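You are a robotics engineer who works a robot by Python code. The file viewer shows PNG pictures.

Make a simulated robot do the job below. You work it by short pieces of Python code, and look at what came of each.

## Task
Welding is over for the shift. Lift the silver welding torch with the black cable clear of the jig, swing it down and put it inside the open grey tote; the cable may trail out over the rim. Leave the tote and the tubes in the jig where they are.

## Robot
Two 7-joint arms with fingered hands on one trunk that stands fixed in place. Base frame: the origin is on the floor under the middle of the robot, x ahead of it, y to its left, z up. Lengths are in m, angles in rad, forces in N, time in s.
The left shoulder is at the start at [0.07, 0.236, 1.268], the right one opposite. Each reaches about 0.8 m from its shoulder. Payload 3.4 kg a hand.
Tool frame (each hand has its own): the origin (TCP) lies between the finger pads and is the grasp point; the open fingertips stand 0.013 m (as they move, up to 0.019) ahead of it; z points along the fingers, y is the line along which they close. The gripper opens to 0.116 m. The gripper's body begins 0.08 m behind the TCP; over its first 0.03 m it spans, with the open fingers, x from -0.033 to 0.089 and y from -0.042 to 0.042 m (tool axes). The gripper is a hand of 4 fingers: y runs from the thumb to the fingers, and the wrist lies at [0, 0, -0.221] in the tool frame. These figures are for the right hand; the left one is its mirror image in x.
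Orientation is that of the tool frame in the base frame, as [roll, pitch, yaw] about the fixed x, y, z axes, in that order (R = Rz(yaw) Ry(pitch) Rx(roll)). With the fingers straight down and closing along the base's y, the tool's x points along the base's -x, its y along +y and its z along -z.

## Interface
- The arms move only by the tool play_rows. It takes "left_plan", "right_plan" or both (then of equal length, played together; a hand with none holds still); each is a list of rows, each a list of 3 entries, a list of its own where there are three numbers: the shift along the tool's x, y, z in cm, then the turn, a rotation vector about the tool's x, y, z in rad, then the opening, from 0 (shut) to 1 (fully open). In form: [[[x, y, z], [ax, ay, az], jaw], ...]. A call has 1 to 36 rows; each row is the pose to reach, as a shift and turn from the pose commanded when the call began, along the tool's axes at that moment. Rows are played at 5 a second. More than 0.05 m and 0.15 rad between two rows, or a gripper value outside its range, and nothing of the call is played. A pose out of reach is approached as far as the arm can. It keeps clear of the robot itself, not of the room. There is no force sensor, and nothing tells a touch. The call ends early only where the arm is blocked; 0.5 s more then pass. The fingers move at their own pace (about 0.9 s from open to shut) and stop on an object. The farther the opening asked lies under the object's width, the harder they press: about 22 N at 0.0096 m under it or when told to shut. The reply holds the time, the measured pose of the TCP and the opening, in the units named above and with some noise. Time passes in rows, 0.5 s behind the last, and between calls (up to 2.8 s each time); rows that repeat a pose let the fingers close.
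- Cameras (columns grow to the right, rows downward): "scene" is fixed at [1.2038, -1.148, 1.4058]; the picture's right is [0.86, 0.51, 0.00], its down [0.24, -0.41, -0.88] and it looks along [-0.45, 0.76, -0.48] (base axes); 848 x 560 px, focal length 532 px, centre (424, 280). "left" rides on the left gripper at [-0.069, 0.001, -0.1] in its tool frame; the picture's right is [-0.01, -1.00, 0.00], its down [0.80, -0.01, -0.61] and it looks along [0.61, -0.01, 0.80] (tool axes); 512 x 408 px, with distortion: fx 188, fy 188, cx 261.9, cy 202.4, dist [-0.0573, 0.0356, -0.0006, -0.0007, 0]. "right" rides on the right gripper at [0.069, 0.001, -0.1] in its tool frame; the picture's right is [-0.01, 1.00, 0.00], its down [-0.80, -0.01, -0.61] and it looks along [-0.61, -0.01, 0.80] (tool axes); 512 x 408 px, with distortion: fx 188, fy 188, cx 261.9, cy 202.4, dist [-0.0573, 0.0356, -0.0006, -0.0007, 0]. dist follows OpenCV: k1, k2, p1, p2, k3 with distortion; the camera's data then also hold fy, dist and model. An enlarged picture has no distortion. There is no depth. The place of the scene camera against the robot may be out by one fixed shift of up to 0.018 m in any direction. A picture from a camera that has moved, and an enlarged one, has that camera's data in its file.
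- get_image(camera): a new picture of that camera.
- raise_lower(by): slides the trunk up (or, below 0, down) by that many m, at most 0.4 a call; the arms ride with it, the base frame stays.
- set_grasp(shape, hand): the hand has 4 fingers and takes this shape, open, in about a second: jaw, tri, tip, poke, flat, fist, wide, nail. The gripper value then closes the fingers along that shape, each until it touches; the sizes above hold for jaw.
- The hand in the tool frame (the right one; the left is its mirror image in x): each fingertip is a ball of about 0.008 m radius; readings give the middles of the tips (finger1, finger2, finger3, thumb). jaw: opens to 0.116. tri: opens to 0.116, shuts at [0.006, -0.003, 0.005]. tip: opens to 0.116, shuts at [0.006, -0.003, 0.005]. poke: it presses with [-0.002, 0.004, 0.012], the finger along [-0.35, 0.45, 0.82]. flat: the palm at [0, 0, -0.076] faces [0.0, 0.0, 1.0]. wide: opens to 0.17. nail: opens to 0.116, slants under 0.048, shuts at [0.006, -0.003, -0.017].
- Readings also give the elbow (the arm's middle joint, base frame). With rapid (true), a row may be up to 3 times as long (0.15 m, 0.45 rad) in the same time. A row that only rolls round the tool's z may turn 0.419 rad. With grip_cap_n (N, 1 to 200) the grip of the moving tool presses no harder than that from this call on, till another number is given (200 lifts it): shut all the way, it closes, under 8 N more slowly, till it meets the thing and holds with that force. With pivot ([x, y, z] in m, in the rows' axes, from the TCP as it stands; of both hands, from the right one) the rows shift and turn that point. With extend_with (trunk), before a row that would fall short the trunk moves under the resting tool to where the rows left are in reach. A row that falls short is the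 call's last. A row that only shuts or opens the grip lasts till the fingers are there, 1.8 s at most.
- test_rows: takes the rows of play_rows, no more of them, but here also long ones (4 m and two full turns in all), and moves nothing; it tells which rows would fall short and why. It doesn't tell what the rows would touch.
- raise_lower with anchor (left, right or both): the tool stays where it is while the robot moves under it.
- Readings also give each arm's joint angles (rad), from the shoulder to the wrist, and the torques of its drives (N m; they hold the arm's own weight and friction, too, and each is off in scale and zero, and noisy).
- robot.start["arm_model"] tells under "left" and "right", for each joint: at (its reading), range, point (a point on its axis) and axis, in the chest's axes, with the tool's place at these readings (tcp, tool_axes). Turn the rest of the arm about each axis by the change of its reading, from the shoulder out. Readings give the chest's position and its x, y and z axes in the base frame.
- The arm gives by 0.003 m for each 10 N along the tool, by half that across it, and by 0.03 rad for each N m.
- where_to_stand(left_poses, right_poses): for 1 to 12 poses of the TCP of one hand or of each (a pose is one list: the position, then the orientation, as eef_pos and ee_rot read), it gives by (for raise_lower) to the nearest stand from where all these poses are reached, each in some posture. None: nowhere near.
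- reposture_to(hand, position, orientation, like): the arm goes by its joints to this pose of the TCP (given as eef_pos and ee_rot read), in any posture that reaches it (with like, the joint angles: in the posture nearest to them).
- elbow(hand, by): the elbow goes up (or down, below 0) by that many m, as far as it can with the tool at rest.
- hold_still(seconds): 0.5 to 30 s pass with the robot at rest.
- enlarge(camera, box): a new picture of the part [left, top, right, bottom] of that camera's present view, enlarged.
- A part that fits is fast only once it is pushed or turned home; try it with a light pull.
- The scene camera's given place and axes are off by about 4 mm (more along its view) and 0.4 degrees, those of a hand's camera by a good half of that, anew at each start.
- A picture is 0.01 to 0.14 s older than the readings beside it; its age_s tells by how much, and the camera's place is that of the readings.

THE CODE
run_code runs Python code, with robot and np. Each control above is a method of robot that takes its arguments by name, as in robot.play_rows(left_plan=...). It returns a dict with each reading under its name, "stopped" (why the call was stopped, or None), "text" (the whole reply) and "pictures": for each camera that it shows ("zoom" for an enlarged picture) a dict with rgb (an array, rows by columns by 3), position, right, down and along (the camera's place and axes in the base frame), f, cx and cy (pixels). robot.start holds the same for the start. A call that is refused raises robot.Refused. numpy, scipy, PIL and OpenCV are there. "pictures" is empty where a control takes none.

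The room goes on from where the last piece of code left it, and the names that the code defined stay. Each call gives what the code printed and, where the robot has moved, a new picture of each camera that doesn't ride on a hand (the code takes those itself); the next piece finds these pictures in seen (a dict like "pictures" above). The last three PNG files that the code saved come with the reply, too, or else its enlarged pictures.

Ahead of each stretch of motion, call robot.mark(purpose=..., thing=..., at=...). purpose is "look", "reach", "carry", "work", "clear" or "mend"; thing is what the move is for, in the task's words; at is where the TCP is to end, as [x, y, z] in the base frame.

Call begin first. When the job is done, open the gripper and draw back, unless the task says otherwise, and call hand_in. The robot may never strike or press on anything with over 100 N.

Request:
begin()

```text
The code runs in /workdir/runs/start0.
time_s: 0.0
left_eef_pos: [0.4901, 0.2357, 1.1656]
left_ee_rot: [-3.141, -0.001, -3.138]
left_grip_width: 0.1159
left_shape: jaw
left_fingertips: [[-0.0188, 0.0661, 0.0054], [0.0194, 0.0658, 0.0045], [0.019, -0.0653, 0.0049], [-0.0194, -0.0661, 0.0056]]
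left_joint angles: [1.637, 0.862, -1.286, 1.662, 1.646, -1.897, 2.391]
left_joint torques: [11.44, 0.08, 6.18, -0.36, -0.03, 0.02, 0.05]
left_elbow: [0.2695, 0.4225, 1.2867]
right_eef_pos: [0.524, -0.2195, 1.2114]
right_ee_rot: [3.14, 0.0, -3.141]
right_grip_width: 0.1157
right_shape: jaw
right_fingertips: [[0.0193, 0.0665, 0.0051], [-0.0189, 0.066, 0.0048], [-0.0187, -0.0661, 0.0059], [0.0187, -0.0661, 0.0044]]
right_joint angles: [1.712, 0.674, -1.25, 1.388, -1.532, 1.99, 2.311]
right_joint torques: [15.84, -0.46, 3.95, -0.11, -0.03, 0.08, -0.04]
right_elbow: [0.2977, -0.3874, 1.3086]
trunk travel left (down, up): [-0.775, 0.165]
chest position: [0.005, 0.0012, 1.2687]
chest axes: [[1.0, 0.0004, -0.0032], [-0.0004, 1.0, -0.0001], [0.0032, 0.0001, 1.0]]
at 0 s; pictures: scene
```

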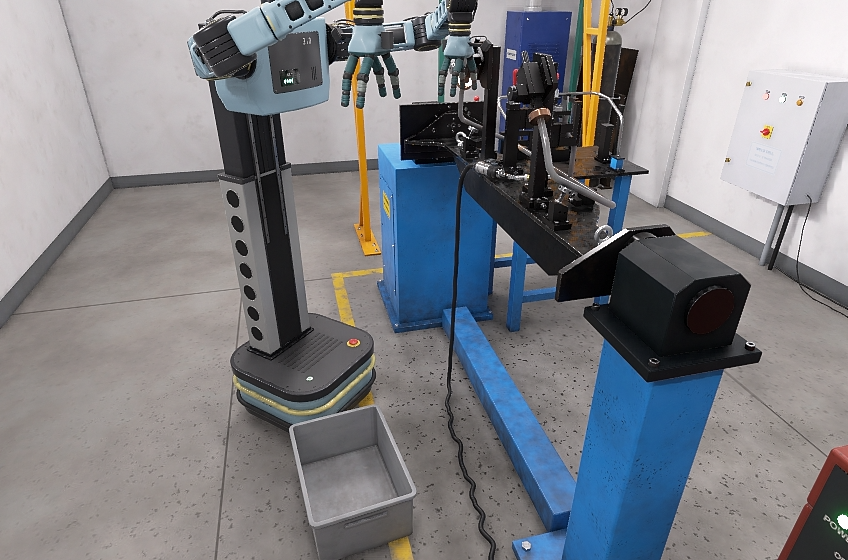

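```python
from PIL import Image
import json
print(robot.start.keys())
print(robot.start['arm_model'])
sc=robot.start['pictures']['scene']
print({k:v for k,v in sc.items() if k!='rgb'})
L=robot.get_image(camera='left'); R=robot.get_image(camera='right')
print(R.keys())
for n,r in (('left',L),('right',R)):
    p=r['pictures'][n]
    print({k:v for k,v in p.items() if k!='rgb'})
    Image.fromarray(p['rgb']).resize((1024,816),Image.LANCZOS).save(n+'0.png')
z=robot.enlarge(camera='scene',box=[440,120,580,220])
Image.fromarray(z['pictures']['zoom']['rgb']).save('z0.png')
print({k:v for k,v in z['pictures']['zoom'].items() if k!='rgb'})
```

```text
dict_keys(['stopped', 'text', 'time_s', 'left_eef_pos', 'left_ee_rot', 'left_grip_width', 'left_shape', 'left_fingertips', 'left_joint angles', 'left_joint torques', 'left_elbow', 'right_eef_pos', 'right_ee_rot', 'right_grip_width', 'right_shape', 'right_fingertips', 'right_joint angles', 'right_joint torques', 'right_elbow', 'trunk travel left (down, up)', 'chest position', 'chest axes', 'pictures', 'arm_model'])
{'left': {'at': [1.63625, 0.86132, -1.28718, 1.6612, 1.64567, -1.89665, 2.39093], 'range': [[-1.15192, 2.96706], [-0.40143, 2.56563], [-2.56563, 2.56563], [0.03491, 2.51327], [-2.86234, 2.86234], [-2.00713, 2.00713], [-3.00197, 3.00197]], 'point': [[0.066, 0.169, 0.0003], [0.066, 0.2359, 0.0003], [0.1193, 0.2982, 0.004], [0.264, 0.4255, 0.022], [0.3471, 0.3784, 0.0556], [0.4804, 0.2357, 0.1224], [0.4807, 0.2357, 0.0674]], 'axis': [[0.0, -1.0, -0.0001], [-0.0686, -0.0001, 0.9976], [-0.6499, -0.7587, -0.0448], [0.2777, -0.1822, -0.9432], [-0.6459, 0.6913, -0.3237], [-0.7299, -0.6836, -0.0036], [-0.0053, 0.0004, 1.0]], 'slides': [False, False, False, False, False, False, False], 'tcp': [0.4816, 0.2356, -0.099], 'tool_axes':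 [[-1.0, -0.0021, -0.0053], [-0.0021, 1.0, -0.0004], [0.0053, -0.0004, -1.0]]}, 'right': {'at': [1.71147, 0.67317, -1.25, 1.38789, -1.5331, 1.99002, 2.31082], 'range': [[-1.15192, 2.96706], [-0.40143, 2.56563], [-2.56563, 2.56563], [0.03491, 2.51327], [-2.86234, 2.86234], [-2.00713, 2.00713], [-3.00197, 3.00197]], 'point': [[0.066, -0.1694, 0.0003], [0.066, -0.2363, 0.0003], [0.1295, -0.2874, 0.0095], [0.2931, -0.3855, 0.0423], [0.3774, -0.3471, 0.0833], [0.516, -0.2199, 0.1681], [0.5163, -0.2199, 0.1131]], 'axis': [[0.0, -1.0, -0.0001], [0.1434, 0.0001, -0.9897], [0.7738, -0.6234, 0.112], [-0.3307, -0.2467, 0.9109], [0.6719, 0.6162, 0.4108], [-0.6747, 0.7381, -0.0036], [0.0055, 0.0002, -1.0]], 'slides': [False, False, False, False, False, False, False], 'tcp': [0.5173, -0.2199, -0.0533], 'tool_axes': [[-1.0, -0.0006, -0.0055], [-0.0006, 1.0, 0.0002], [0.0055, 0.0002, -1.0]]}}
{'position': array([ 1.2038, -1.148 ,  1.4058]), 'right': array([0.859 , 0.5119, 0.    ]), 'down': array([ 0.2434, -0.4085, -0.8797]), 'along': array([-0.4504,  0.7557, -0.4755]), 'f': 531.5, 'cx': 424.0, 'cy': 280.0, 'age_s': 0.089}
dict_keys(['stopped', 'text', 'taken', 'pictures'])
{'position': array([0.5579, 0.2358, 1.2664]), 'right': array([ 1.050e-02, -9.999e-01, -9.000e-04]), 'down': array([-0.7939, -0.0089,  0.6079]), 'along': array([-0.608 , -0.0056, -0.7939]), 'f': 188.0, 'cx': 261.9, 'cy': 202.4, 'fy': 188.0, 'dist': array([-0.0573,  0.0356, -0.0006, -0.0007,  0.    ]), 'model': 'radial', 'age_s': 0.045}
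{'position': array([ 0.4555, -0.2189,  1.3115]), 'right': array([7.8e-03, 1.0e+00, 9.0e-04]), 'down': array([ 0.795 , -0.0067,  0.6066]), 'along': array([ 0.6066, -0.004 , -0.795 ]), 'f': 188.0, 'cx': 261.9, 'cy': 202.4, 'fy': 188.0, 'dist': array([-0.0573,  0.0356, -0.0006, -0.0007,  0.    ]), 'model': 'radial', 'age_s': 0.026}
{'position': array([ 1.2038, -1.148 ,  1.4058]), 'right': array([0.859 , 0.5119, 0.    ]), 'down': array([ 0.2434, -0.4085, -0.8797]), 'along': array([-0.4504,  0.7557, -0.4755]), 'f': 2976.3, 'cx': -57.6, 'cy': 896.0, 'age_s': 0.089}
at 0 s; pictures: left0.png, right0.png, z0.png
```

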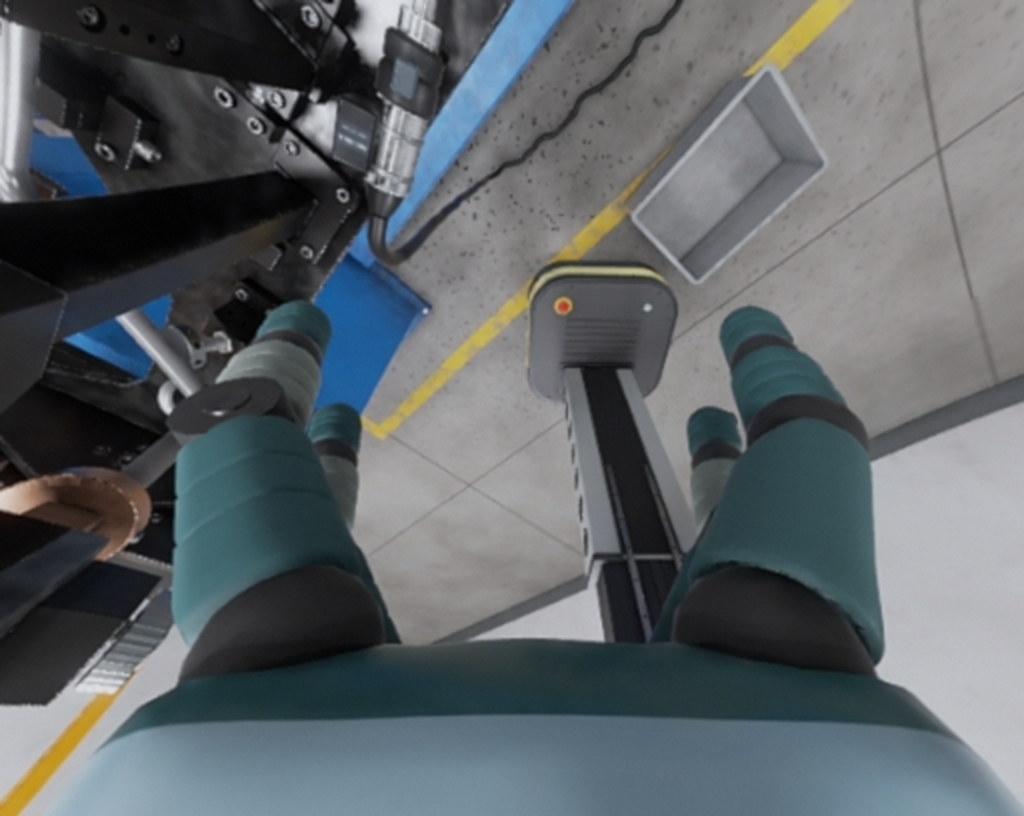

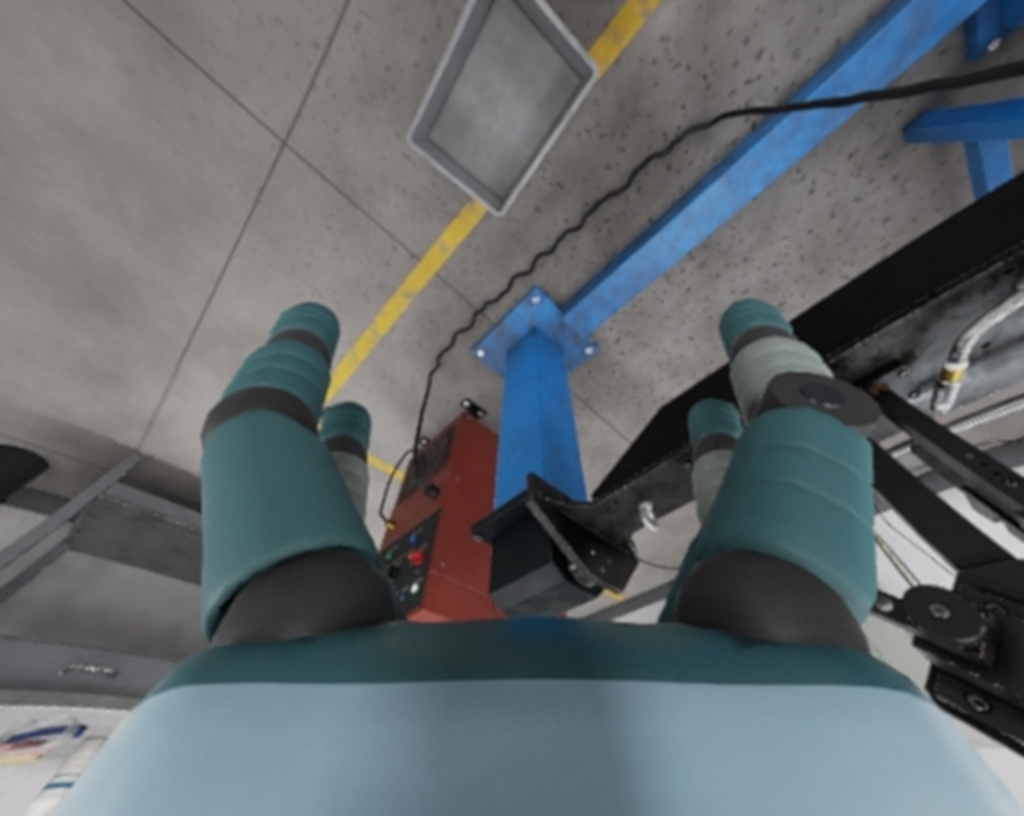

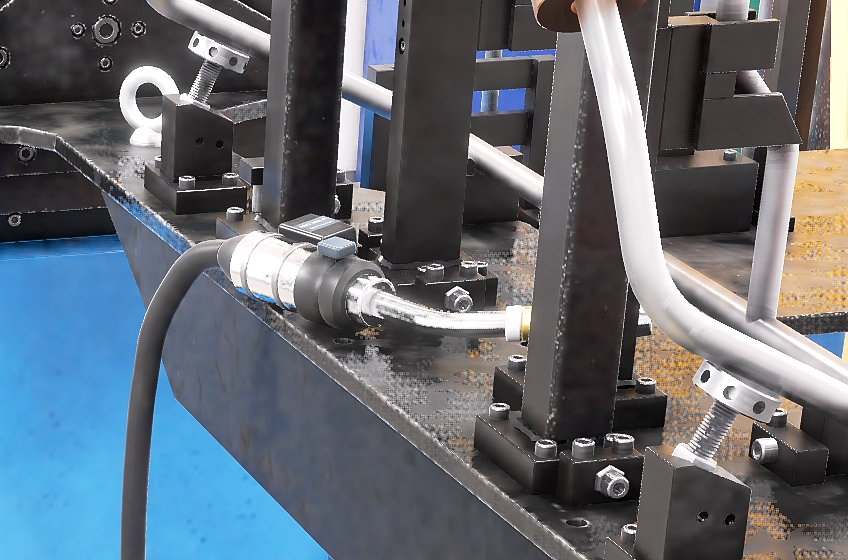

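```python
import cv2
from scipy.spatial.transform import Rotation as Rot
def zoom(cam,box,name=None):
    z=robot.enlarge(camera=cam,box=box)['pictures']['zoom']
    if name: Image.fromarray(z['rgb']).save(name)
    return z
ZS0=z['pictures']['zoom']
ZL=zoom('left',[130,0,270,140],'zl.png')
ZR=zoom('right',[400,100,512,240],'zr.png')
ZS=zoom('scene',[400,0,660,280],'zs.png')
for q in (ZL,ZR,ZS): print(q['rgb'].shape,{k:v for k,v in q.items() if k!='rgb'})
```

```text
(410, 512, 3) {'position': array([0.5579, 0.2358, 1.2664]), 'right': array([ 1.050e-02, -9.999e-01, -9.000e-04]), 'down': array([-0.7939, -0.0089,  0.6079]), 'along': array([-0.608 , -0.0056, -0.7939]), 'f': 539.0, 'cx': 436.7, 'cy': 589.4, 'age_s': 0.045}
(410, 512, 3) {'position': array([ 0.4555, -0.2189,  1.3115]), 'right': array([7.8e-03, 1.0e+00, 9.0e-04]), 'down': array([ 0.795 , -0.0067,  0.6066]), 'along': array([ 0.6066, -0.004 , -0.795 ]), 'f': 537.4, 'cx': -297.7, 'cy': 299.2, 'age_s': 0.026}
(560, 848, 3) {'position': array([ 1.2038, -1.148 ,  1.4058]), 'right': array([0.859 , 0.5119, 0.    ]), 'down': array([ 0.2434, -0.4085, -0.8797]), 'along': array([-0.4504,  0.7557, -0.4755]), 'f': 1063.0, 'cx': 212.0, 'cy': 560.0, 'age_s': 0.089}
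at 0 s; pictures: zl.png, zr.png, zs.png
```

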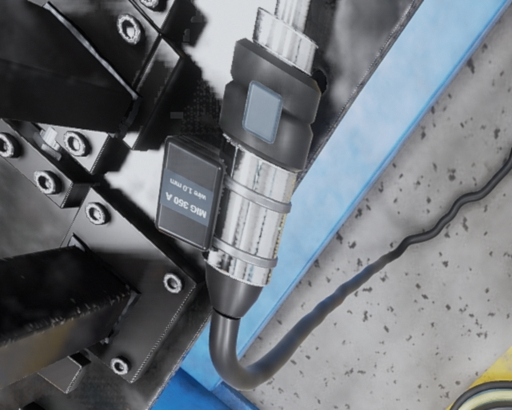

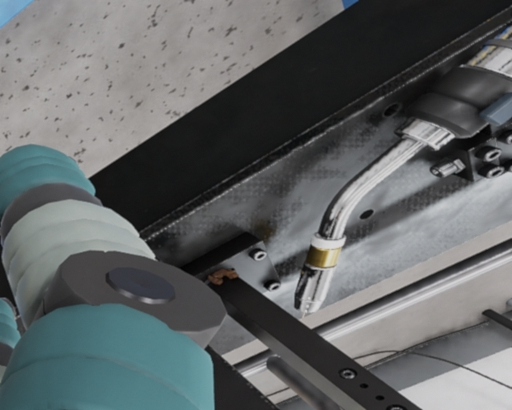

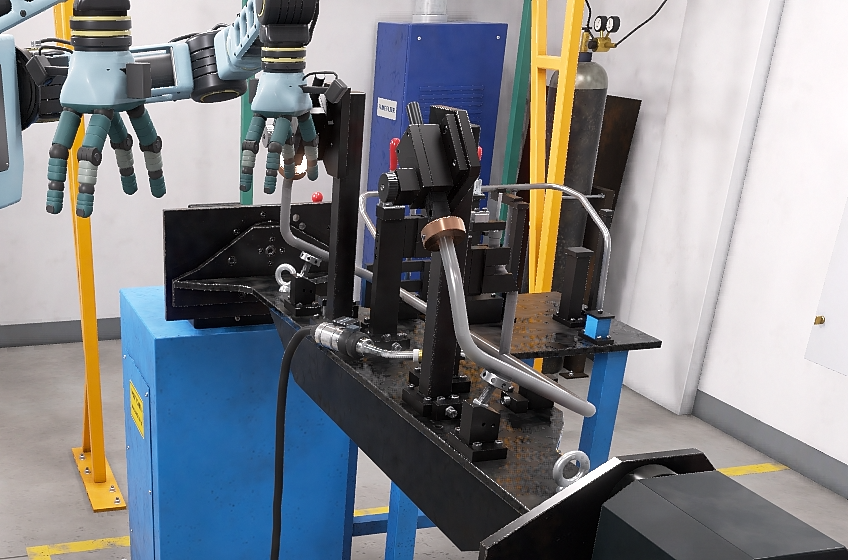

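```python
def ray(p,uv):
    u,v=uv
    if 'dist' in p and p.get('dist') is not None:
        K=np.array([[p['f'],0,p['cx']],[0,p.get('fy',p['f']),p['cy']],[0,0,1]])
        x,y=cv2.undistortPointsIter(np.array([[[u,v]]],float),K,np.array(p['dist'],float),None,None,(cv2.TERM_CRITERIA_COUNT|cv2.TERM_CRITERIA_EPS,100,1e-9))[0,0]
    else:
        x=(u-p['cx'])/p['f']; y=(v-p['cy'])/p['f']
    d=np.array(p['along'])+x*np.array(p['right'])+y*np.array(p['down'])
    return np.array(p['position']),d/np.linalg.norm(d)
def tri(*obs):
    A=np.zeros((3,3));b=np.zeros(3);rs=[]
    for p,uv in obs:
        o,d=ray(p,uv);M=np.eye(3)-np.outer(d,d);A+=M;b+=M@o;rs.append((o,M))
    X=np.linalg.solve(A,b)
    return X.round(4),[round(float(np.linalg.norm(M@(X-o))),4) for o,M in rs]
def onz(p,uv,z):
    o,d=ray(p,uv);return (o+d*(z-o[2])/d[2]).round(4)
def proj(p,X):
    X=np.atleast_2d(X)-np.array(p['position'])
    c=np.stack([X@p['right'],X@p['down'],X@p['along']],1)
    x=c[:,0]/c[:,2];y=c[:,1]/c[:,2]
    if p.get('dist') is not None:
        k1,k2,p1,p2,k3=p['dist'];r2=x*x+y*y;s=1+k1*r2+k2*r2*r2+k3*r2**3
        x,y=x*s+2*p1*x*y+p2*(r2+2*x*x),y*s+p1*(r2+2*y*y)+2*p2*x*y
    return np.stack([p['cx']+p['f']*x,p['cy']+p['f']*y],1)
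PL=L['pictures']['left'];PR=R['pictures']['right']
print('button',tri((ZL,(263,111)),(ZS0,(337,245))),tri((ZL,(263,111)),(ZS0,(337,245)),(ZR,(500,110))))
print('cone end',tri((ZL,(226,313)),(ZS0,(221,253))))
print('brass',tri((ZR,(322,256)),(ZS0,(525,323))))
print('tip',tri((ZR,(308,310)),(ZS0,(652,323))))
print('neckbase',tri((ZL,(290,22)),(ZR,(420,141)),(ZS0,(378,303))))
print('label',tri((ZL,(188,197)),(ZS0,(313,225))))
ZT=zoom('scene',[270,390,440,560],'zt.png')
ZTL=zoom('left',[300,20,430,150],'ztl.png')
ZTR=zoom('right',[190,0,320,120],'ztr.png')
```

```text
button (array([0.5801, 0.3122, 0.9529]), [0.0003, 0.0003]) (array([0.5788, 0.313 , 0.9514]), [0.0012, 0.0016, 0.0023])
cone end (array([0.4931, 0.3557, 0.9247]), [0.0016, 0.0016])
brass (array([0.6988, 0.289 , 0.937 ]), [0.002, 0.002])
tip (array([0.7564, 0.3165, 0.9378]), [0.0008, 0.0008])
neckbase (array([0.6089, 0.3026, 0.9291]), [0.0026, 0.0037, 0.0016])
label (array([0.5483, 0.354 , 0.9493]), [0.0008, 0.0008])
at 0 s; pictures: zt.png, ztl.png, ztr.png
```

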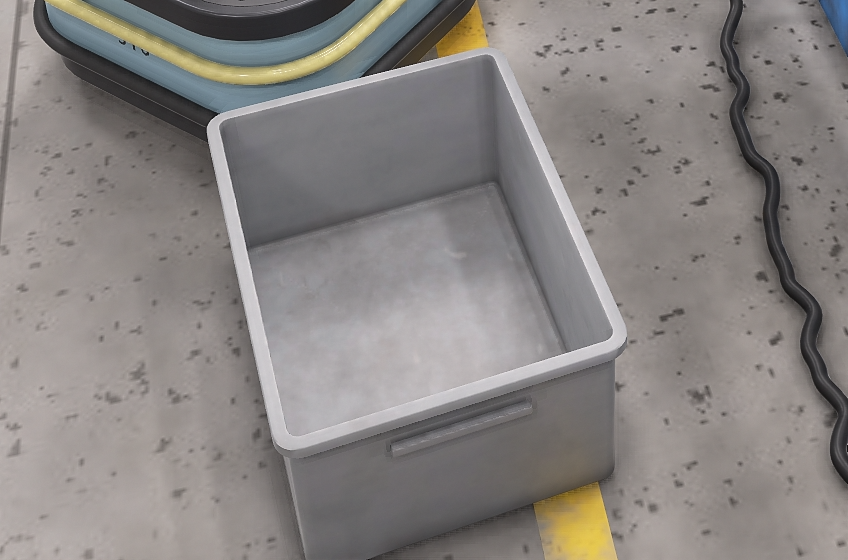

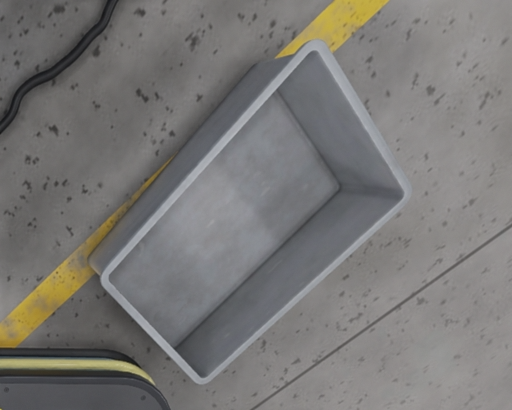

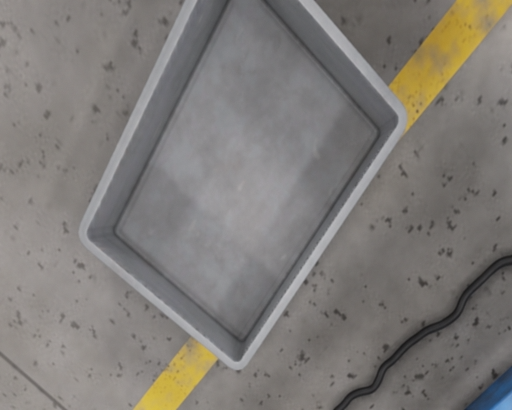

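```python
# tote outer corners
A=tri((ZT,(209,121)),(ZTL,(200,382)))
B=tri((ZT,(500,48)),(ZTL,(102,279)),(ZTR,(406,118)))
C=tri((ZT,(626,345)),(ZTL,(318,41)),(ZTR,(238,368)))
D=tri((ZT,(281,448)),(ZTL,(411,195)),(ZTR,(81,236)))
for n,q in zip('ABCD',(A,B,C,D)): print(n,q)
print('floor B',tri((ZT,(497,183)),(ZTR,(380,133))))
print('floor D',tri((ZTL,(340,188)),(ZTR,(117,232))))
# cable on the floor
for uv in [(449,380),(449,400),(451,430),(461,450),(465,475),(476,500),(482,525),(492,555)]:
    print(uv,onz(sc,uv,0.007))
for uv in [(380,62),(360,58),(345,66),(325,82),(300,102),(280,120),(260,138),(240,155),(220,178),(213,200),(208,225)]:
    print('R',uv,onz(PR,uv,0.007))
Z1=zoom('scene',[400,150,560,430],'z1.png')
Z2=zoom('left',[0,0,256,204],'z2.png')
Z3=zoom('right',[256,0,512,204],'z3.png')
```

```text
A (array([ 0.1829, -0.2731,  0.1821]), [0.0012, 0.0012])
B (array([ 0.3633, -0.0493,  0.1888]), [0.0053, 0.0045, 0.0015])
C (array([ 0.6633, -0.2903,  0.1846]), [0.0045, 0.0058, 0.0042])
D (array([ 0.4849, -0.5117,  0.185 ]), [0.0021, 0.0038, 0.0051])
floor B (array([ 0.3639, -0.0597,  0.0076]), [0.0001, 0.0001])
floor D (array([ 0.484 , -0.4819,  0.0474]), [0.0008, 0.0008])
(449, 380) [0.4091 0.3859 0.007 ]
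(449, 400) [0.4671 0.2787 0.007 ]
(451, 430) [0.5504 0.14   0.007 ]
(461, 450) [0.6258 0.073  0.007 ]
(465, 475) [ 0.6871 -0.0172  0.007 ]
(476, 500) [ 0.7613 -0.0873  0.007 ]
(482, 525) [ 0.8157 -0.1584  0.007 ]
(492, 555) [ 0.8813 -0.2314  0.007 ]
R (380, 62) [0.4609 0.4493 0.007 ]
R (360, 58) [0.4417 0.331  0.007 ]
R (345, 66) [0.4768 0.2567 0.007 ]
R (325, 82) [0.5539 0.1572 0.007 ]
R (300, 102) [0.6615 0.0198 0.007 ]
R (280, 120) [ 0.769  -0.1007  0.007 ]
R (260, 138) [ 0.8877 -0.2342  0.007 ]
R (240, 155) [ 1.0118 -0.3828  0.007 ]
R (220, 178) [ 1.2037 -0.5572  0.007 ]
R (213, 200) [ 1.4212 -0.6492  0.007 ]
R (208, 225) [ 1.7212 -0.7481  0.007 ]
at 0 s; pictures: z1.png, z2.png, z3.png
```

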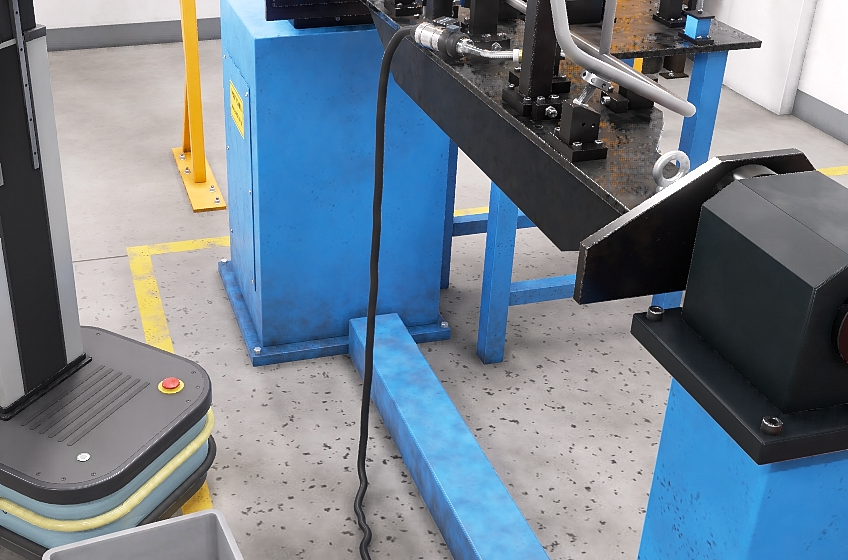

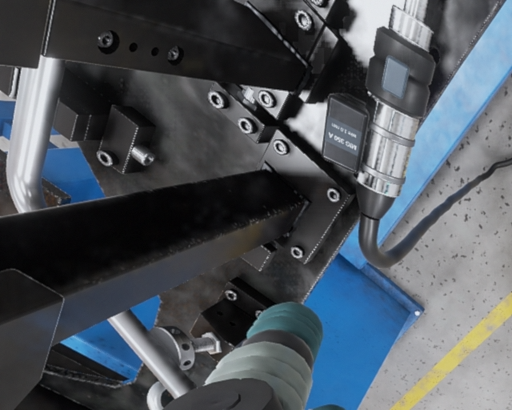

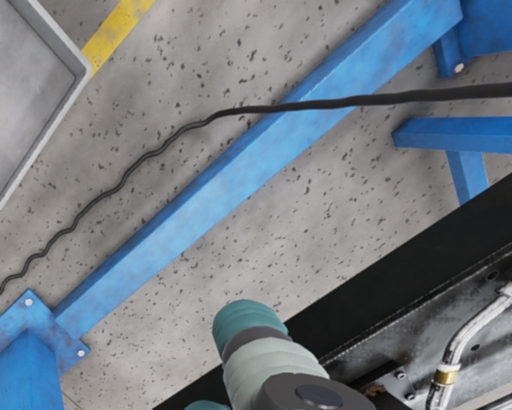

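```python
Z4=zoom('scene',[430,20,570,180],'z4.png')
Z5=zoom('left',[0,60,200,360],'z5.png')
Z6=zoom('scene',[460,150,540,200],'z6.png')
```

```text
at 0 s; pictures: z4.png, z5.png, z6.png
```

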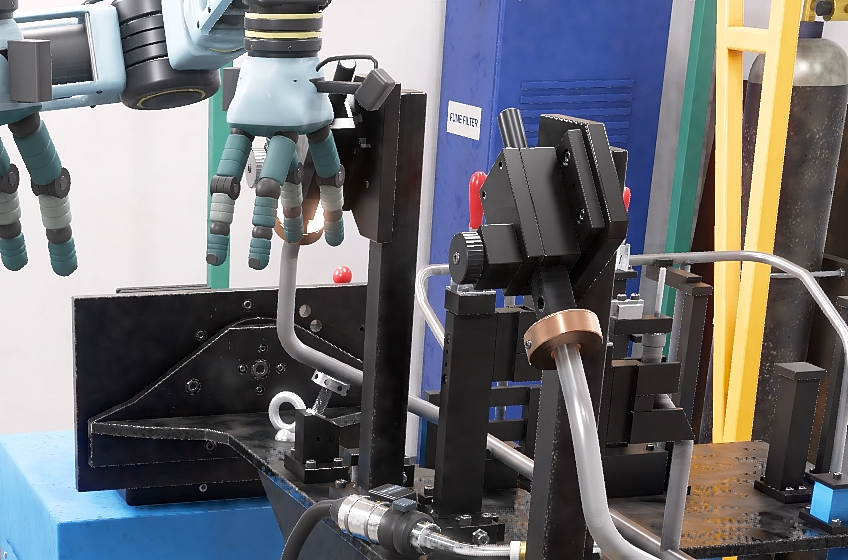

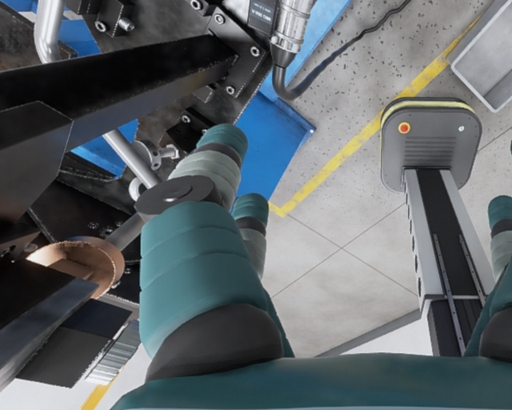

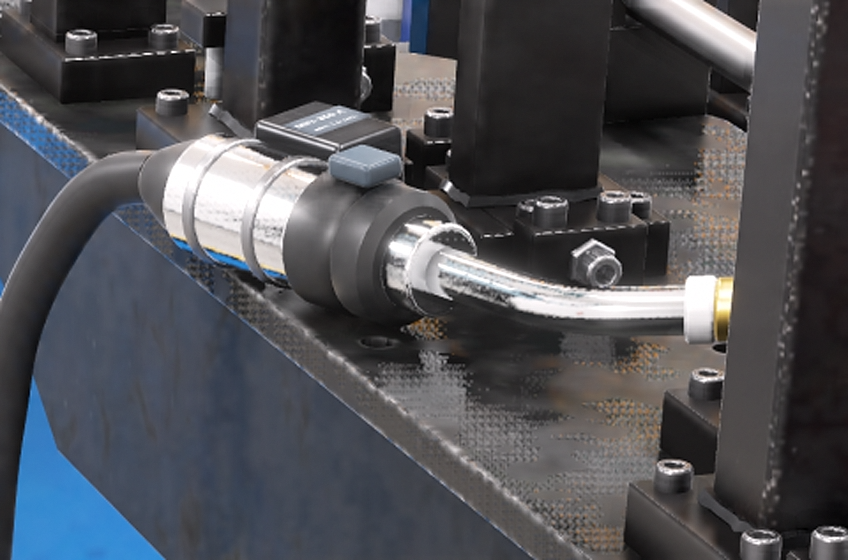

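```python
for a in [(281,146),(334,195),(297,252)]:
    print(a,tri((Z2,a),(Z6,(173,96))),onz(Z2,a,0.935))
for a in [(130,28),(76,144),(47,182),(8,146)]:
    print(a,onz(ZL,a,0.935),[tri((ZL,a),(Z6,b)) for b in [(549,203),(615,200),(438,116)]])
print('hole',tri((Z6,(378,342)),(ZR,(392,110))))
for zz in (0.90,):
    print('edge scene',[onz(Z6,a,zz) for a in [(270,320),(400,425),(560,555)]])
    print('edge left',[onz(ZL,a,zz) for a in [(420,0),(340,120),(190,340)]])
    print('edge right',[onz(ZR,a,zz) for a in [(150,232),(300,140),(450,45)]])
print('post1 base',[onz(Z2,a,0.93) for a in [(270,170),(307,203),(280,240)]])
print('post2 base',[onz(ZL,a,0.93) for a in [(138,97),(113,135),(60,20)]],[onz(Z6,a,0.93) for a in [(455,195),(490,205),(600,195)]])
print('post3 base',[onz(ZS0,a,0.93) for a in [(522,420),(555,440),(615,432)]])
print('post1 base scene',[onz(Z4,a,0.93) for a in [(357,480),(372,488),(403,483)]])
def topview(p,z,x0=0.35,x1=0.9,y0=0.1,y1=0.55,s=1600):
    xs=np.arange(x0,x1,1/s);ys=np.arange(y1,y0,-1/s)
    X,Y=np.meshgrid(xs,ys);P=np.stack([X.ravel(),Y.ravel(),np.full(X.size,z)],1)
    uv=proj(p,P).reshape(X.shape+(2,)).astype(np.float32)
    im=cv2.remap(np.ascontiguousarray(p['rgb']),uv[...,0],uv[...,1],cv2.INTER_CUBIC)
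    for x in np.arange(np.ceil(x0*20)/20,x1,0.05):
        cv2.line(im,(int((x-x0)*s),0),(int((x-x0)*s),im.shape[0]),(255,255,0),1);cv2.putText(im,'%.2f'%x,(int((x-x0)*s)+2,12),0,0.4,(255,0,0),1)
    for y in np.arange(np.ceil(y0*20)/20,y1,0.05):
        cv2.line(im,(0,int((y1-y)*s)),(im.shape[1],int((y1-y)*s)),(255,255,0),1);cv2.putText(im,'%.2f'%y,(2,int((y1-y)*s)-2),0,0.4,(255,0,0),1)
    return im
Image.fromarray(topview(ZL,0.927,0.42,0.7,0.24,0.48,3000)).save('t1.png')
Image.fromarray(topview(ZR,0.927,0.5,0.85,0.15,0.45,2400)).save('t2.png')
```

```text
(281, 146) (array([0.5179, 0.3824, 0.9516]), [0.0291, 0.0291]) [0.5419 0.4075 0.935 ]
(334, 195) (array([0.5041, 0.3677, 0.948 ]), [0.0096, 0.0096]) [0.5108 0.3777 0.935 ]
(297, 252) (array([0.4661, 0.4252, 0.9287]), [0.0003, 0.0003]) [0.4676 0.4215 0.935 ]
(130, 28) [0.6074 0.3688 0.935 ] [(array([0.6105, 0.3725, 0.9293]), [0.0026, 0.0026]), (array([0.6192, 0.3781, 0.9276]), [0.0118, 0.0118]), (array([0.5948, 0.3529, 0.961 ]), [0.0098, 0.0098])]
(76, 144) [0.5684 0.4074 0.935 ] [(array([0.5796, 0.4273, 0.9089]), [0.0118, 0.0118]), (array([0.5884, 0.4328, 0.9078]), [0.0215, 0.0215]), (array([0.5664, 0.4023, 0.9427]), [0.002, 0.002])]
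(47, 182) [0.5538 0.4273 0.935 ] [(array([0.5659, 0.4558, 0.8993]), [0.0143, 0.0143]), (array([0.5748, 0.4613, 0.8984]), [0.0242, 0.0242]), (array([0.5538, 0.4278, 0.9343]), [0.0, 0.0])]
(8, 146) [0.5673 0.44   0.935 ] [(array([0.5725, 0.4647, 0.8996]), [0.0048, 0.0048]), (array([0.5812, 0.4716, 0.8977]), [0.0146, 0.0146]), (array([0.56  , 0.4341, 0.936 ]), [0.0085, 0.0085])]
hole (array([0.5923, 0.3004, 0.9043]), [0.0009, 0.0009])
edge scene [array([0.5511, 0.3182, 0.9   ]), array([0.6221, 0.2507, 0.9   ]), array([0.7004, 0.1758, 0.9   ])]
edge left [array([0.6232, 0.2446, 0.9   ]), array([0.5805, 0.2861, 0.9   ]), array([0.4742, 0.3913, 0.9   ])]
edge right [array([0.6984, 0.1736, 0.9   ]), array([0.616 , 0.2503, 0.9   ]), array([0.5474, 0.3106, 0.9   ])]
post1 base [array([0.5264, 0.4242, 0.93  ]), array([0.5042, 0.4032, 0.93  ]), array([0.4759, 0.4354, 0.93  ])]
post2 base [array([0.5857, 0.3746, 0.93  ]), array([0.5721, 0.391 , 0.93  ]), array([0.6102, 0.4005, 0.93  ])] [array([0.5859, 0.3673, 0.93  ]), array([0.5987, 0.3631, 0.93  ]), array([0.6223, 0.389 , 0.93  ])]
post3 base [array([0.7461, 0.1604, 0.93  ]), array([0.7697, 0.1418, 0.93  ]), array([0.7901, 0.1669, 0.93  ])]
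post1 base scene [array([0.4787, 0.434 , 0.93  ]), array([0.5023, 0.4164, 0.93  ]), array([0.52  , 0.4467, 0.93  ])]
at 0 s; pictures: t1.png, t2.png
```

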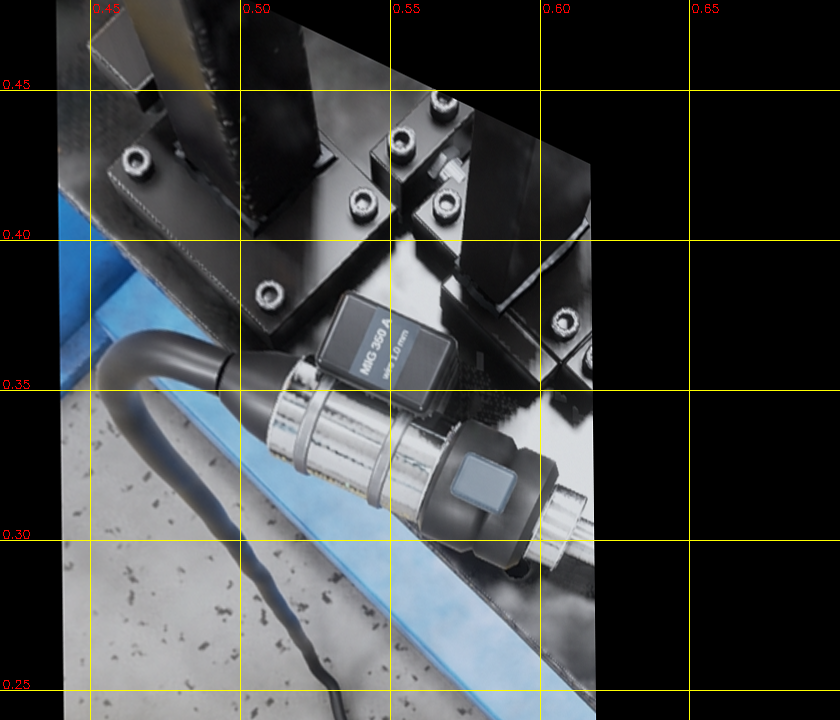

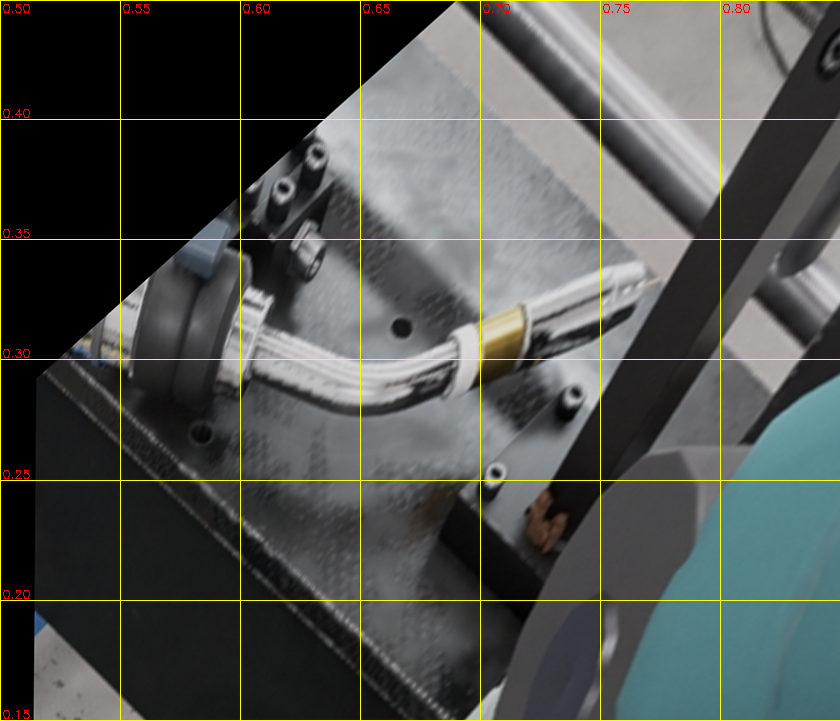

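```python
print('knob3',tri((Z4,(462,258)),(PR,(470,305))))
print('nut',tri((Z6,(603,271)),(ZR,(440,170))))
Z7=zoom('left',[0,200,130,380],'z7.png')
Z8=zoom('scene',[440,20,500,90],'z8.png')
print('ring1',tri((Z4,(298,228)),(PL,(35,256))))
print('knob1',tri((Z4,(255,160)),(PL,(65,325))))
for nm,uv,xy in [('post1',(410,92),(0.52,0.43)),('post2',(470,290),(0.60,0.385)),('post3',(600,125),(0.79,0.18))]:
    o,d=ray(Z4,uv);k=np.dot(np.array(xy)-o[:2],d[:2])/np.dot(d[:2],d[:2]);print(nm,o+k*d)
```

```text
knob3 (array([0.7182, 0.0575, 1.1987]), [0.002, 0.002])
nut (array([0.6357, 0.3595, 0.9161]), [0.0011, 0.0011])
ring1 (array([0.3866, 0.4772, 1.1422]), [0.0006, 0.0006])
knob1 (array([0.3849, 0.3928, 1.208 ]), [0.0014, 0.0014])
post1 [0.51249016 0.42670311 1.26683275]
post2 [0.59680064 0.38373215 1.12020199]
post3 [0.76502942 0.17169783 1.27471417]
at 0 s; pictures: z7.png, z8.png
```

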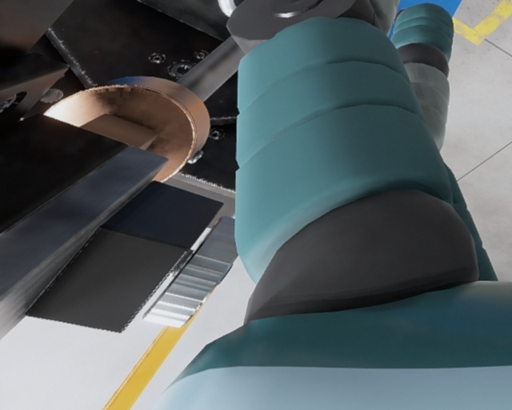

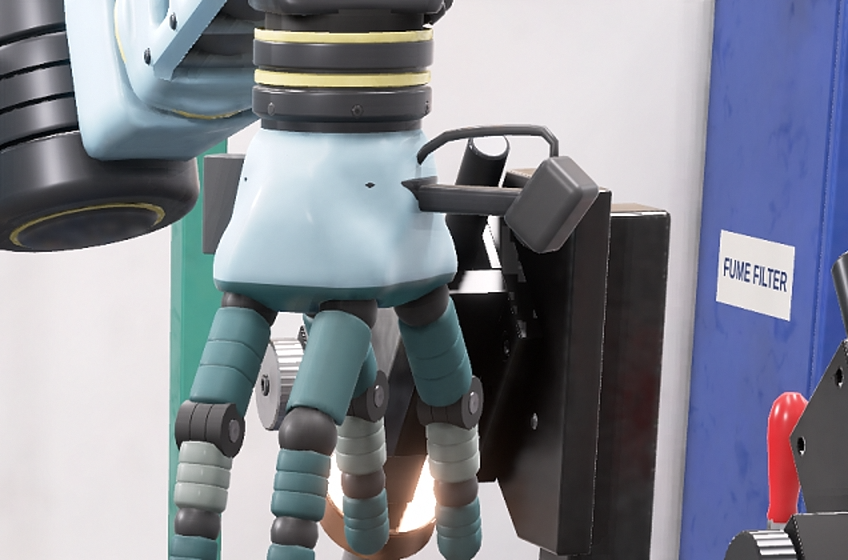

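```python
from scipy.optimize import least_squares
AM=robot.start['arm_model']
def fk(hand,q,chest):
    m=AM[hand];T=np.eye(4);pts=[]
    for i in range(7):
        a=np.array(m['axis'][i]);a/=np.linalg.norm(a);p=np.array(m['point'][i])
        pts.append(T[:3,:3]@p+T[:3,3])
        Rr=Rot.from_rotvec(a*(q[i]-m['at'][i])).as_matrix()
        Ti=np.eye(4);Ti[:3,:3]=Rr;Ti[:3,3]=p-Rr@p;T=T@Ti
    tcp=T[:3,:3]@np.array(m['tcp'])+T[:3,3];Rt=T[:3,:3]@np.array(m['tool_axes']).T
    Cm=np.array(robot.start['chest axes']).T
    return Cm@tcp+chest,Cm@Rt,np.array([Cm@p+chest for p in pts])
ch0=np.array(robot.start['chest position'])
p,Rt,pts=fk('left',robot.start['left_joint angles'],ch0);print(p,Rt.round(3),pts.round(3))
def swivel(pts):
    S,E,W=pts[1],pts[3],pts[5];u=(W-S)/np.linalg.norm(W-S);dn=np.array([0,0,-1.]);dn-=u*(dn@u);dn/=np.linalg.norm(dn);o=np.cross(u,dn)
    return np.arctan2((E-S)@o,(E-S)@dn)
print('swivel',np.degrees(swivel(pts)))
def ik(hand,P,Rm,chest,q0,sw=None):
    rg=np.array(AM[hand]['range'])
    def f(q):
        p,Rt,pts=fk(hand,q,chest)
        r=[*(p-P)*10,*Rot.from_matrix(Rt@Rm.T).as_rotvec()*2]
        r.append(0 if sw is None else 0.3*(swivel(pts)-sw))
        return np.r_[r,0.002*(q-q0)]
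    s=least_squares(f,np.clip(q0,rg[:,0]+1e-3,rg[:,1]-1e-3),bounds=(rg[:,0],rg[:,1]))
    return s.x,np.linalg.norm(s.fun[:6])
def handR(yaw,pitch,roll):
    # yaw: torch direction; pitch: fingers toward nozzle; roll: fingers toward far(+t) side
    y,pi_,ro=np.radians([yaw,pitch,roll])
    R0=np.array([[-1,0,0],[0,1,0],[0,0,-1.]])
    return (Rot.from_euler('z',y)*Rot.from_euler('x',ro)*Rot.from_euler('y',-pi_)).as_matrix()@R0
G0=np.array([0.583,0.3155,0.927]);yawT=-24
sdir=np.array([np.cos(np.radians(yawT)),np.sin(np.radians(yawT)),0]);tdir=np.array([-sdir[1],sdir[0],0])
def segd(a,b,p):
    k=np.clip((p-a)@(b-a)/((b-a)@(b-a)),0,1);return np.linalg.norm(a+k*(b-a)-p)
knob=np.array([0.385,0.393,1.208]);ring=np.array([0.387,0.477,1.142]);cl=np.array([0.45,0.41,1.23])
q0=np.array(robot.start['left_joint angles'])
Rg=handR(yawT,10,18);print(Rg.round(3))
for dz in (0.15,0,-0.1):
  for sw in (90,70,50,30,10):
    ch=ch0+[0,0,dz]
    q,e=ik('left',G0+0.01*sdir,Rg,ch,q0,np.radians(sw))
    p,Rt,pts=fk('left',q,ch)
    print(dz,sw,round(np.degrees(swivel(pts))),q.round(2),round(e,3),'E',pts[3].round(3),'W',pts[5].round(3),'knob',round(segd(pts[3],pts[5],knob),3),'cl',round(segd(pts[3],pts[5],cl),3))
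```

```text
[0.486125   0.23703404 1.16880848] [[-1.    -0.002  0.003]
 [-0.002  1.    -0.001]
 [-0.003 -0.001 -1.   ]] [[0.071 0.17  1.269]
 [0.071 0.237 1.269]
 [0.124 0.299 1.272]
 [0.269 0.427 1.29 ]
 [0.352 0.38  1.324]
 [0.485 0.237 1.39 ]
 [0.486 0.237 1.335]]
swivel 79.46389025723167
[[-0.878  0.387  0.282]
 [ 0.45   0.869  0.207]
 [-0.165  0.309 -0.937]]
0.15 90 90 [ 1.    0.55 -1.53  0.94  0.92 -0.94  1.79] 0.0 E [0.28  0.355 1.285] W [0.53  0.266 1.134] knob 0.075 cl 0.111
0.15 70 70 [ 0.81  0.51 -1.13  0.94  0.67 -1.05  1.66] 0.0 E [0.262 0.348 1.254] W [0.53  0.266 1.134] knob 0.079 cl 0.122
0.15 50 50 [ 0.66  0.41 -0.76  0.94  0.42 -1.13  1.52] 0.0 E [0.246 0.328 1.228] W [0.53  0.266 1.134] knob 0.095 cl 0.137
0.15 30 30 [ 0.57  0.27 -0.42  0.94  0.17 -1.17  1.36] 0.0 E [0.236 0.3   1.208] W [0.53  0.266 1.134] knob 0.115 cl 0.151
0.15 10 10 [ 0.52  0.11 -0.1   0.94 -0.08 -1.18  1.2 ] 0.0 E [0.231 0.265 1.197] W [0.53  0.266 1.134] knob 0.134 cl 0.164
0 90 90 [ 1.27  0.8  -1.55  1.4   1.04 -1.25  1.84] 0.0 E [0.273 0.413 1.207] W [0.53  0.266 1.134] knob 0.047 cl 0.104
0 70 70 [ 0.95  0.74 -1.07  1.4   0.79 -1.42  1.7 ] 0.0 E [0.258 0.402 1.153] W [0.53  0.266 1.134] knob 0.079 cl 0.128
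0 50 50 [ 0.73  0.58 -0.67  1.4   0.53 -1.55  1.54] 0.0 E [0.246 0.373 1.106] W [0.53  0.266 1.134] knob 0.113 cl 0.151
0 30 30 [ 0.6   0.38 -0.35  1.4   0.25 -1.63  1.34] 0.0 E [0.238 0.329 1.071] W [0.53  0.266 1.134] knob 0.142 cl 0.17
0 10 10 [ 0.55  0.15 -0.08  1.4  -0.05 -1.65  1.13] 0.0 E [0.236 0.276 1.052] W [0.53  0.266 1.134] knob 0.165 cl 0.182
-0.1 90 90 [ 1.49  0.86 -1.56  1.5   1.18 -1.42  1.81] 0.0 E [0.271 0.425 1.153] W [0.53  0.266 1.134] knob 0.07 cl 0.119
-0.1 70 70 [ 1.14  0.79 -1.06  1.5   0.92 -1.61  1.69] 0.0 E [0.267 0.415 1.093] W [0.53  0.266 1.134] knob 0.106 cl 0.143
-0.1 50 50 [ 0.89  0.63 -0.65  1.5   0.63 -1.77  1.53] 0.0 E [0.265 0.384 1.04 ] W [0.53  0.266 1.134] knob 0.139 cl 0.165
-0.1 30 30 [ 0.75  0.41 -0.34  1.5   0.31 -1.87  1.32] 0.0 E [0.265 0.337 1.001] W [0.53  0.266 1.134] knob 0.165 cl 0.181
-0.1 10 10 [ 0.7   0.16 -0.08  1.5  -0.03 -1.91  1.09] 0.0 E [0.267 0.28  0.981] W [0.53  0.266 1.134] knob 0.184 cl 0.189
at 0 s; pictures: none, as the robot has not moved
```

```python
def eul(Rm): return Rot.from_matrix(Rm).as_euler('xyz')
Rg=handR(yawT,10,15)
Pg=G0+0.010*sdir
Ppre=Pg-0.13*Rg[:,2]-0.01*tdir
qpre,e=ik('left',Ppre,Rg,ch0,q0,np.radians(28));print(Ppre,qpre.round(3),e)
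def handpts(p,Rt,half=0.074):
    loc=np.array([[sx*0.033,sy*half,zz] for sx in(-1,1) for sy in(-1,1) for zz in (0.013,-0.05)]+[[sx*0.033,sy*0.045,-0.1] for sx in(-1,1) for sy in(-1,1)]+[[-0.089,sy*0.02,-0.1] for sy in (-1,1)])
    return p+loc@Rt.T
post2=(np.array([0.597,0.386,0.92]),np.array([0.597,0.386,1.12]));post1=(np.array([0.503,0.43,0.92]),np.array([0.503,0.43,1.27]))
for k in np.linspace(0,1,9):
    q=q0+(qpre-q0)*k;p,Rt,pts=fk('left',q,ch0);hp=handpts(p,Rt)
    print(round(k,2),p.round(3),'E',pts[3].round(3),'knob',round(segd(pts[3],pts[5],knob),3),round(segd(pts[1],pts[3],knob),3),'p2',round(min(segd(*post2,h) for h in hp),3),'p1',round(min(segd(*post1,h) for h in hp),3))
Tc=np.array([0.424,-0.281,0]);tu=np.array([0.78,-0.626,0]);tv=np.array([0.626,0.78,0])
for yaw,uv,ex in [(-64,(-0.035,0.0),0),(-64,(-0.035,0.0),8),(-75,(-0.04,0.01),0),(-75,(-0.04,0.01),5),(-75,(-0.04,0.01),10),(-84,(-0.045,0.01),8)]:
    Rp=(Rot.from_euler('z',np.radians(yaw))*Rot.from_euler('y',-np.radians(ex))).as_matrix()@handR(0,10,15)
    P=Tc+uv[0]*tu+uv[1]*tv+[0,0,0.033]+0.01*np.array([np.cos(np.radians(yaw)),np.sin(np.radians(yaw)),0])
    W=P-0.221*Rp[:,2];S=ch0+[0.066,0.236,-0.775]
    print(yaw,uv,ex,P.round(3),round(np.linalg.norm(W-S),3),robot.where_to_stand(left_poses=[[*P,*eul(Rp)]])['text'])
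```

```text
[0.55396813 0.28120835 1.05066266] [ 0.731  0.461 -0.372  1.699  0.448 -2.007  1.462] 0.013298197897358555
0.0 [0.486 0.237 1.169] E [0.269 0.427 1.29 ] knob 0.124 0.146 p2 0.114 p1 0.12
0.12 [0.503 0.23  1.158] E [0.278 0.418 1.27 ] knob 0.107 0.126 p2 0.105 p1 0.124
0.25 [0.519 0.225 1.148] E [0.285 0.408 1.248] knob 0.09 0.108 p2 0.103 p1 0.125
0.38 [0.533 0.222 1.138] E [0.289 0.398 1.225] knob 0.077 0.097 p2 0.105 p1 0.129
0.5 [0.545 0.223 1.126] E [0.29  0.389 1.2  ] knob 0.071 0.095 p2 0.097 p1 0.132
0.62 [0.554 0.229 1.112] E [0.287 0.379 1.175] knob 0.073 0.104 p2 0.085 p1 0.129
0.75 [0.56  0.241 1.096] E [0.281 0.369 1.15 ] knob 0.08 0.122 p2 0.072 p1 0.121
0.88 [0.56  0.258 1.075] E [0.271 0.359 1.125] knob 0.09 0.145 p2 0.056 p1 0.107
1.0 [0.555 0.281 1.05 ] E [0.257 0.35  1.101] knob 0.099 0.172 p2 0.045 p1 0.086
-64 (-0.035, 0.0) 0 [ 0.401 -0.268  0.033] 0.614 by: None
-64 (-0.035, 0.0) 8 [ 0.401 -0.268  0.033] 0.591 by: None
-75 (-0.04, 0.01) 0 [ 0.402 -0.258  0.033] 0.597 by: None
-75 (-0.04, 0.01) 5 [ 0.402 -0.258  0.033] 0.583 by: None
-75 (-0.04, 0.01) 10 [ 0.402 -0.258  0.033] 0.571 by: None
-84 (-0.045, 0.01) 8 [ 0.396 -0.255  0.033] 0.567 by: None
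at 0 s; pictures: scene
```

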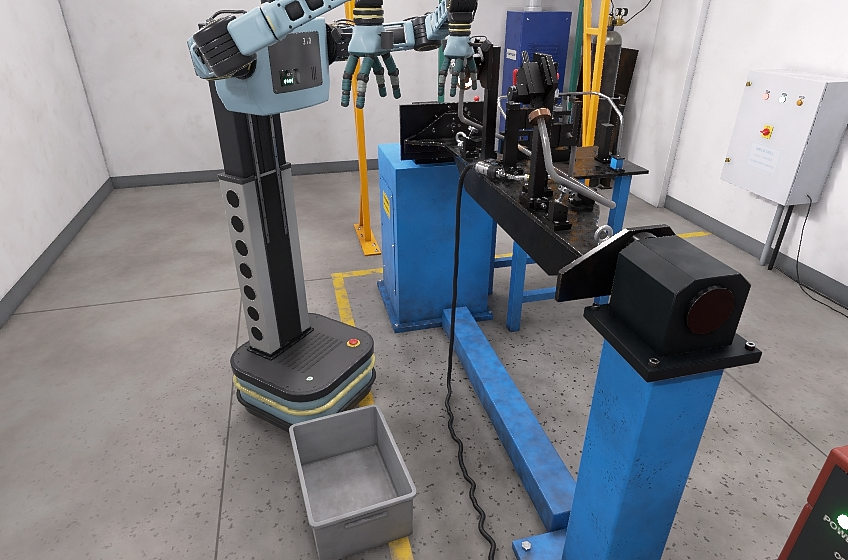

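```python
chl=ch0+[0,0,-0.775]
def tiltR(az,tilt,yaw):
    # fingers lean toward azimuth az by tilt; torch heading yaw
    a=np.radians(az);ax=np.array([np.sin(a),-np.cos(a),0])
    return Rot.from_rotvec(ax*np.radians(tilt)).as_matrix()@handR(yaw,0,0)
print(tiltR(0,30,0)[:,2])
qx=np.array([0.7,-0.3,-1.2,0.9,0.5,-0.5,1.0])
for P in [(0.40,-0.25,0.04),(0.37,-0.2,0.04),(0.36,-0.16,0.04),(0.37,-0.2,0.1),(0.40,-0.25,0.15)]:
    for az in (-60,-80,-100):
        out=[]
        for tl in (10,20,30,40,50):
            Rp=tiltR(az,tl,-50)
            q,e=ik('left',np.array(P),Rp,chl,qx)
            w=robot.where_to_stand(left_poses=[[*P,*eul(Rp)]])['text']
            out.append((tl,round(e,2),w[4:]))
        print(P,az,out)
```

```text
[ 0.5        0.        -0.8660254]
(0.4, -0.25, 0.04) -60 [(10, np.float64(0.35), 'None'), (20, np.float64(0.12), 'None'), (30, np.float64(0.0), 'None'), (40, np.float64(0.0), 'None'), (50, np.float64(0.0), 'None')]
(0.4, -0.25, 0.04) -80 [(10, np.float64(0.35), 'None'), (20, np.float64(0.13), 'None'), (30, np.float64(0.0), 'None'), (40, np.float64(0.0), 'None'), (50, np.float64(0.0), 'None')]
(0.4, -0.25, 0.04) -100 [(10, np.float64(0.39), 'None'), (20, np.float64(0.21), 'None'), (30, np.float64(0.07), 'None'), (40, np.float64(0.0), 'None'), (50, np.float64(0.0), 'None')]
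(0.37, -0.2, 0.04) -60 [(10, np.float64(0.0), 'None'), (20, np.float64(0.0), 'None'), (30, np.float64(0.0), '-0.7'), (40, np.float64(0.0), 'None'), (50, np.float64(0.0), 'None')]
(0.37, -0.2, 0.04) -80 [(10, np.float64(0.0), 'None'), (20, np.float64(0.0), 'None'), (30, np.float64(0.0), '-0.7'), (40, np.float64(0.0), '-0.7'), (50, np.float64(0.0), '-0.7')]
(0.37, -0.2, 0.04) -100 [(10, np.float64(0.0), 'None'), (20, np.float64(0.0), 'None'), (30, np.float64(0.0), 'None'), (40, np.float64(0.0), 'None'), (50, np.float64(0.0), 'None')]
(0.36, -0.16, 0.04) -60 [(10, np.float64(0.0), 'None'), (20, np.float64(0.0), '-0.7'), (30, np.float64(0.0), 'None'), (40, np.float64(0.0), 'None'), (50, np.float64(0.0), 'None')]
(0.36, -0.16, 0.04) -80 [(10, np.float64(0.0), 'None'), (20, np.float64(0.0), '-0.7'), (30, np.float64(0.0), '-0.7'), (40, np.float64(0.0), '-0.7'), (50, np.float64(0.0), '-0.7')]
(0.36, -0.16, 0.04) -100 [(10, np.float64(0.0), 'None'), (20, np.float64(0.0), '-0.7'), (30, np.float64(0.0), '-0.7'), (40, np.float64(0.0), '-0.7'), (50, np.float64(0.0), 'None')]
(0.37, -0.2, 0.1) -60 [(10, np.float64(0.0), 'None'), (20, np.float64(0.0), '-0.7'), (30, np.float64(0.0), '-0.7'), (40, np.float64(0.0), '-0.7'), (50, np.float64(0.0), 'None')]
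(0.37, -0.2, 0.1) -80 [(10, np.float64(0.0), 'None'), (20, np.float64(0.0), '-0.7'), (30, np.float64(0.0), '-0.7'), (40, np.float64(0.0), '-0.7'), (50, np.float64(0.0), '-0.7')]
(0.37, -0.2, 0.1) -100 [(10, np.float64(0.0), 'None'), (20, np.float64(0.0), '-0.7'), (30, np.float64(0.0), '-0.7'), (40, np.float64(0.0), '-0.7'), (50, np.float64(0.0), '-0.7')]
(0.4, -0.25, 0.15) -60 [(10, np.float64(0.2), 'None'), (20, np.float64(0.0), 'None'), (30, np.float64(0.0), '-0.7'), (40, np.float64(0.0), '-0.7'), (50, np.float64(0.0), '-0.7')]
(0.4, -0.25, 0.15) -80 [(10, np.float64(0.2), 'None'), (20, np.float64(0.0), 'None'), (30, np.float64(0.0), '-0.7'), (40, np.float64(0.0), '-0.7'), (50, np.float64(0.0), '-0.7')]
(0.4, -0.25, 0.15) -100 [(10, np.float64(0.22), 'None'), (20, np.float64(0.02), 'None'), (30, np.float64(0.0), 'None'), (40, np.float64(0.0), 'None'), (50, np.float64(0.0), 'None')]
at 0 s; pictures: scene
```

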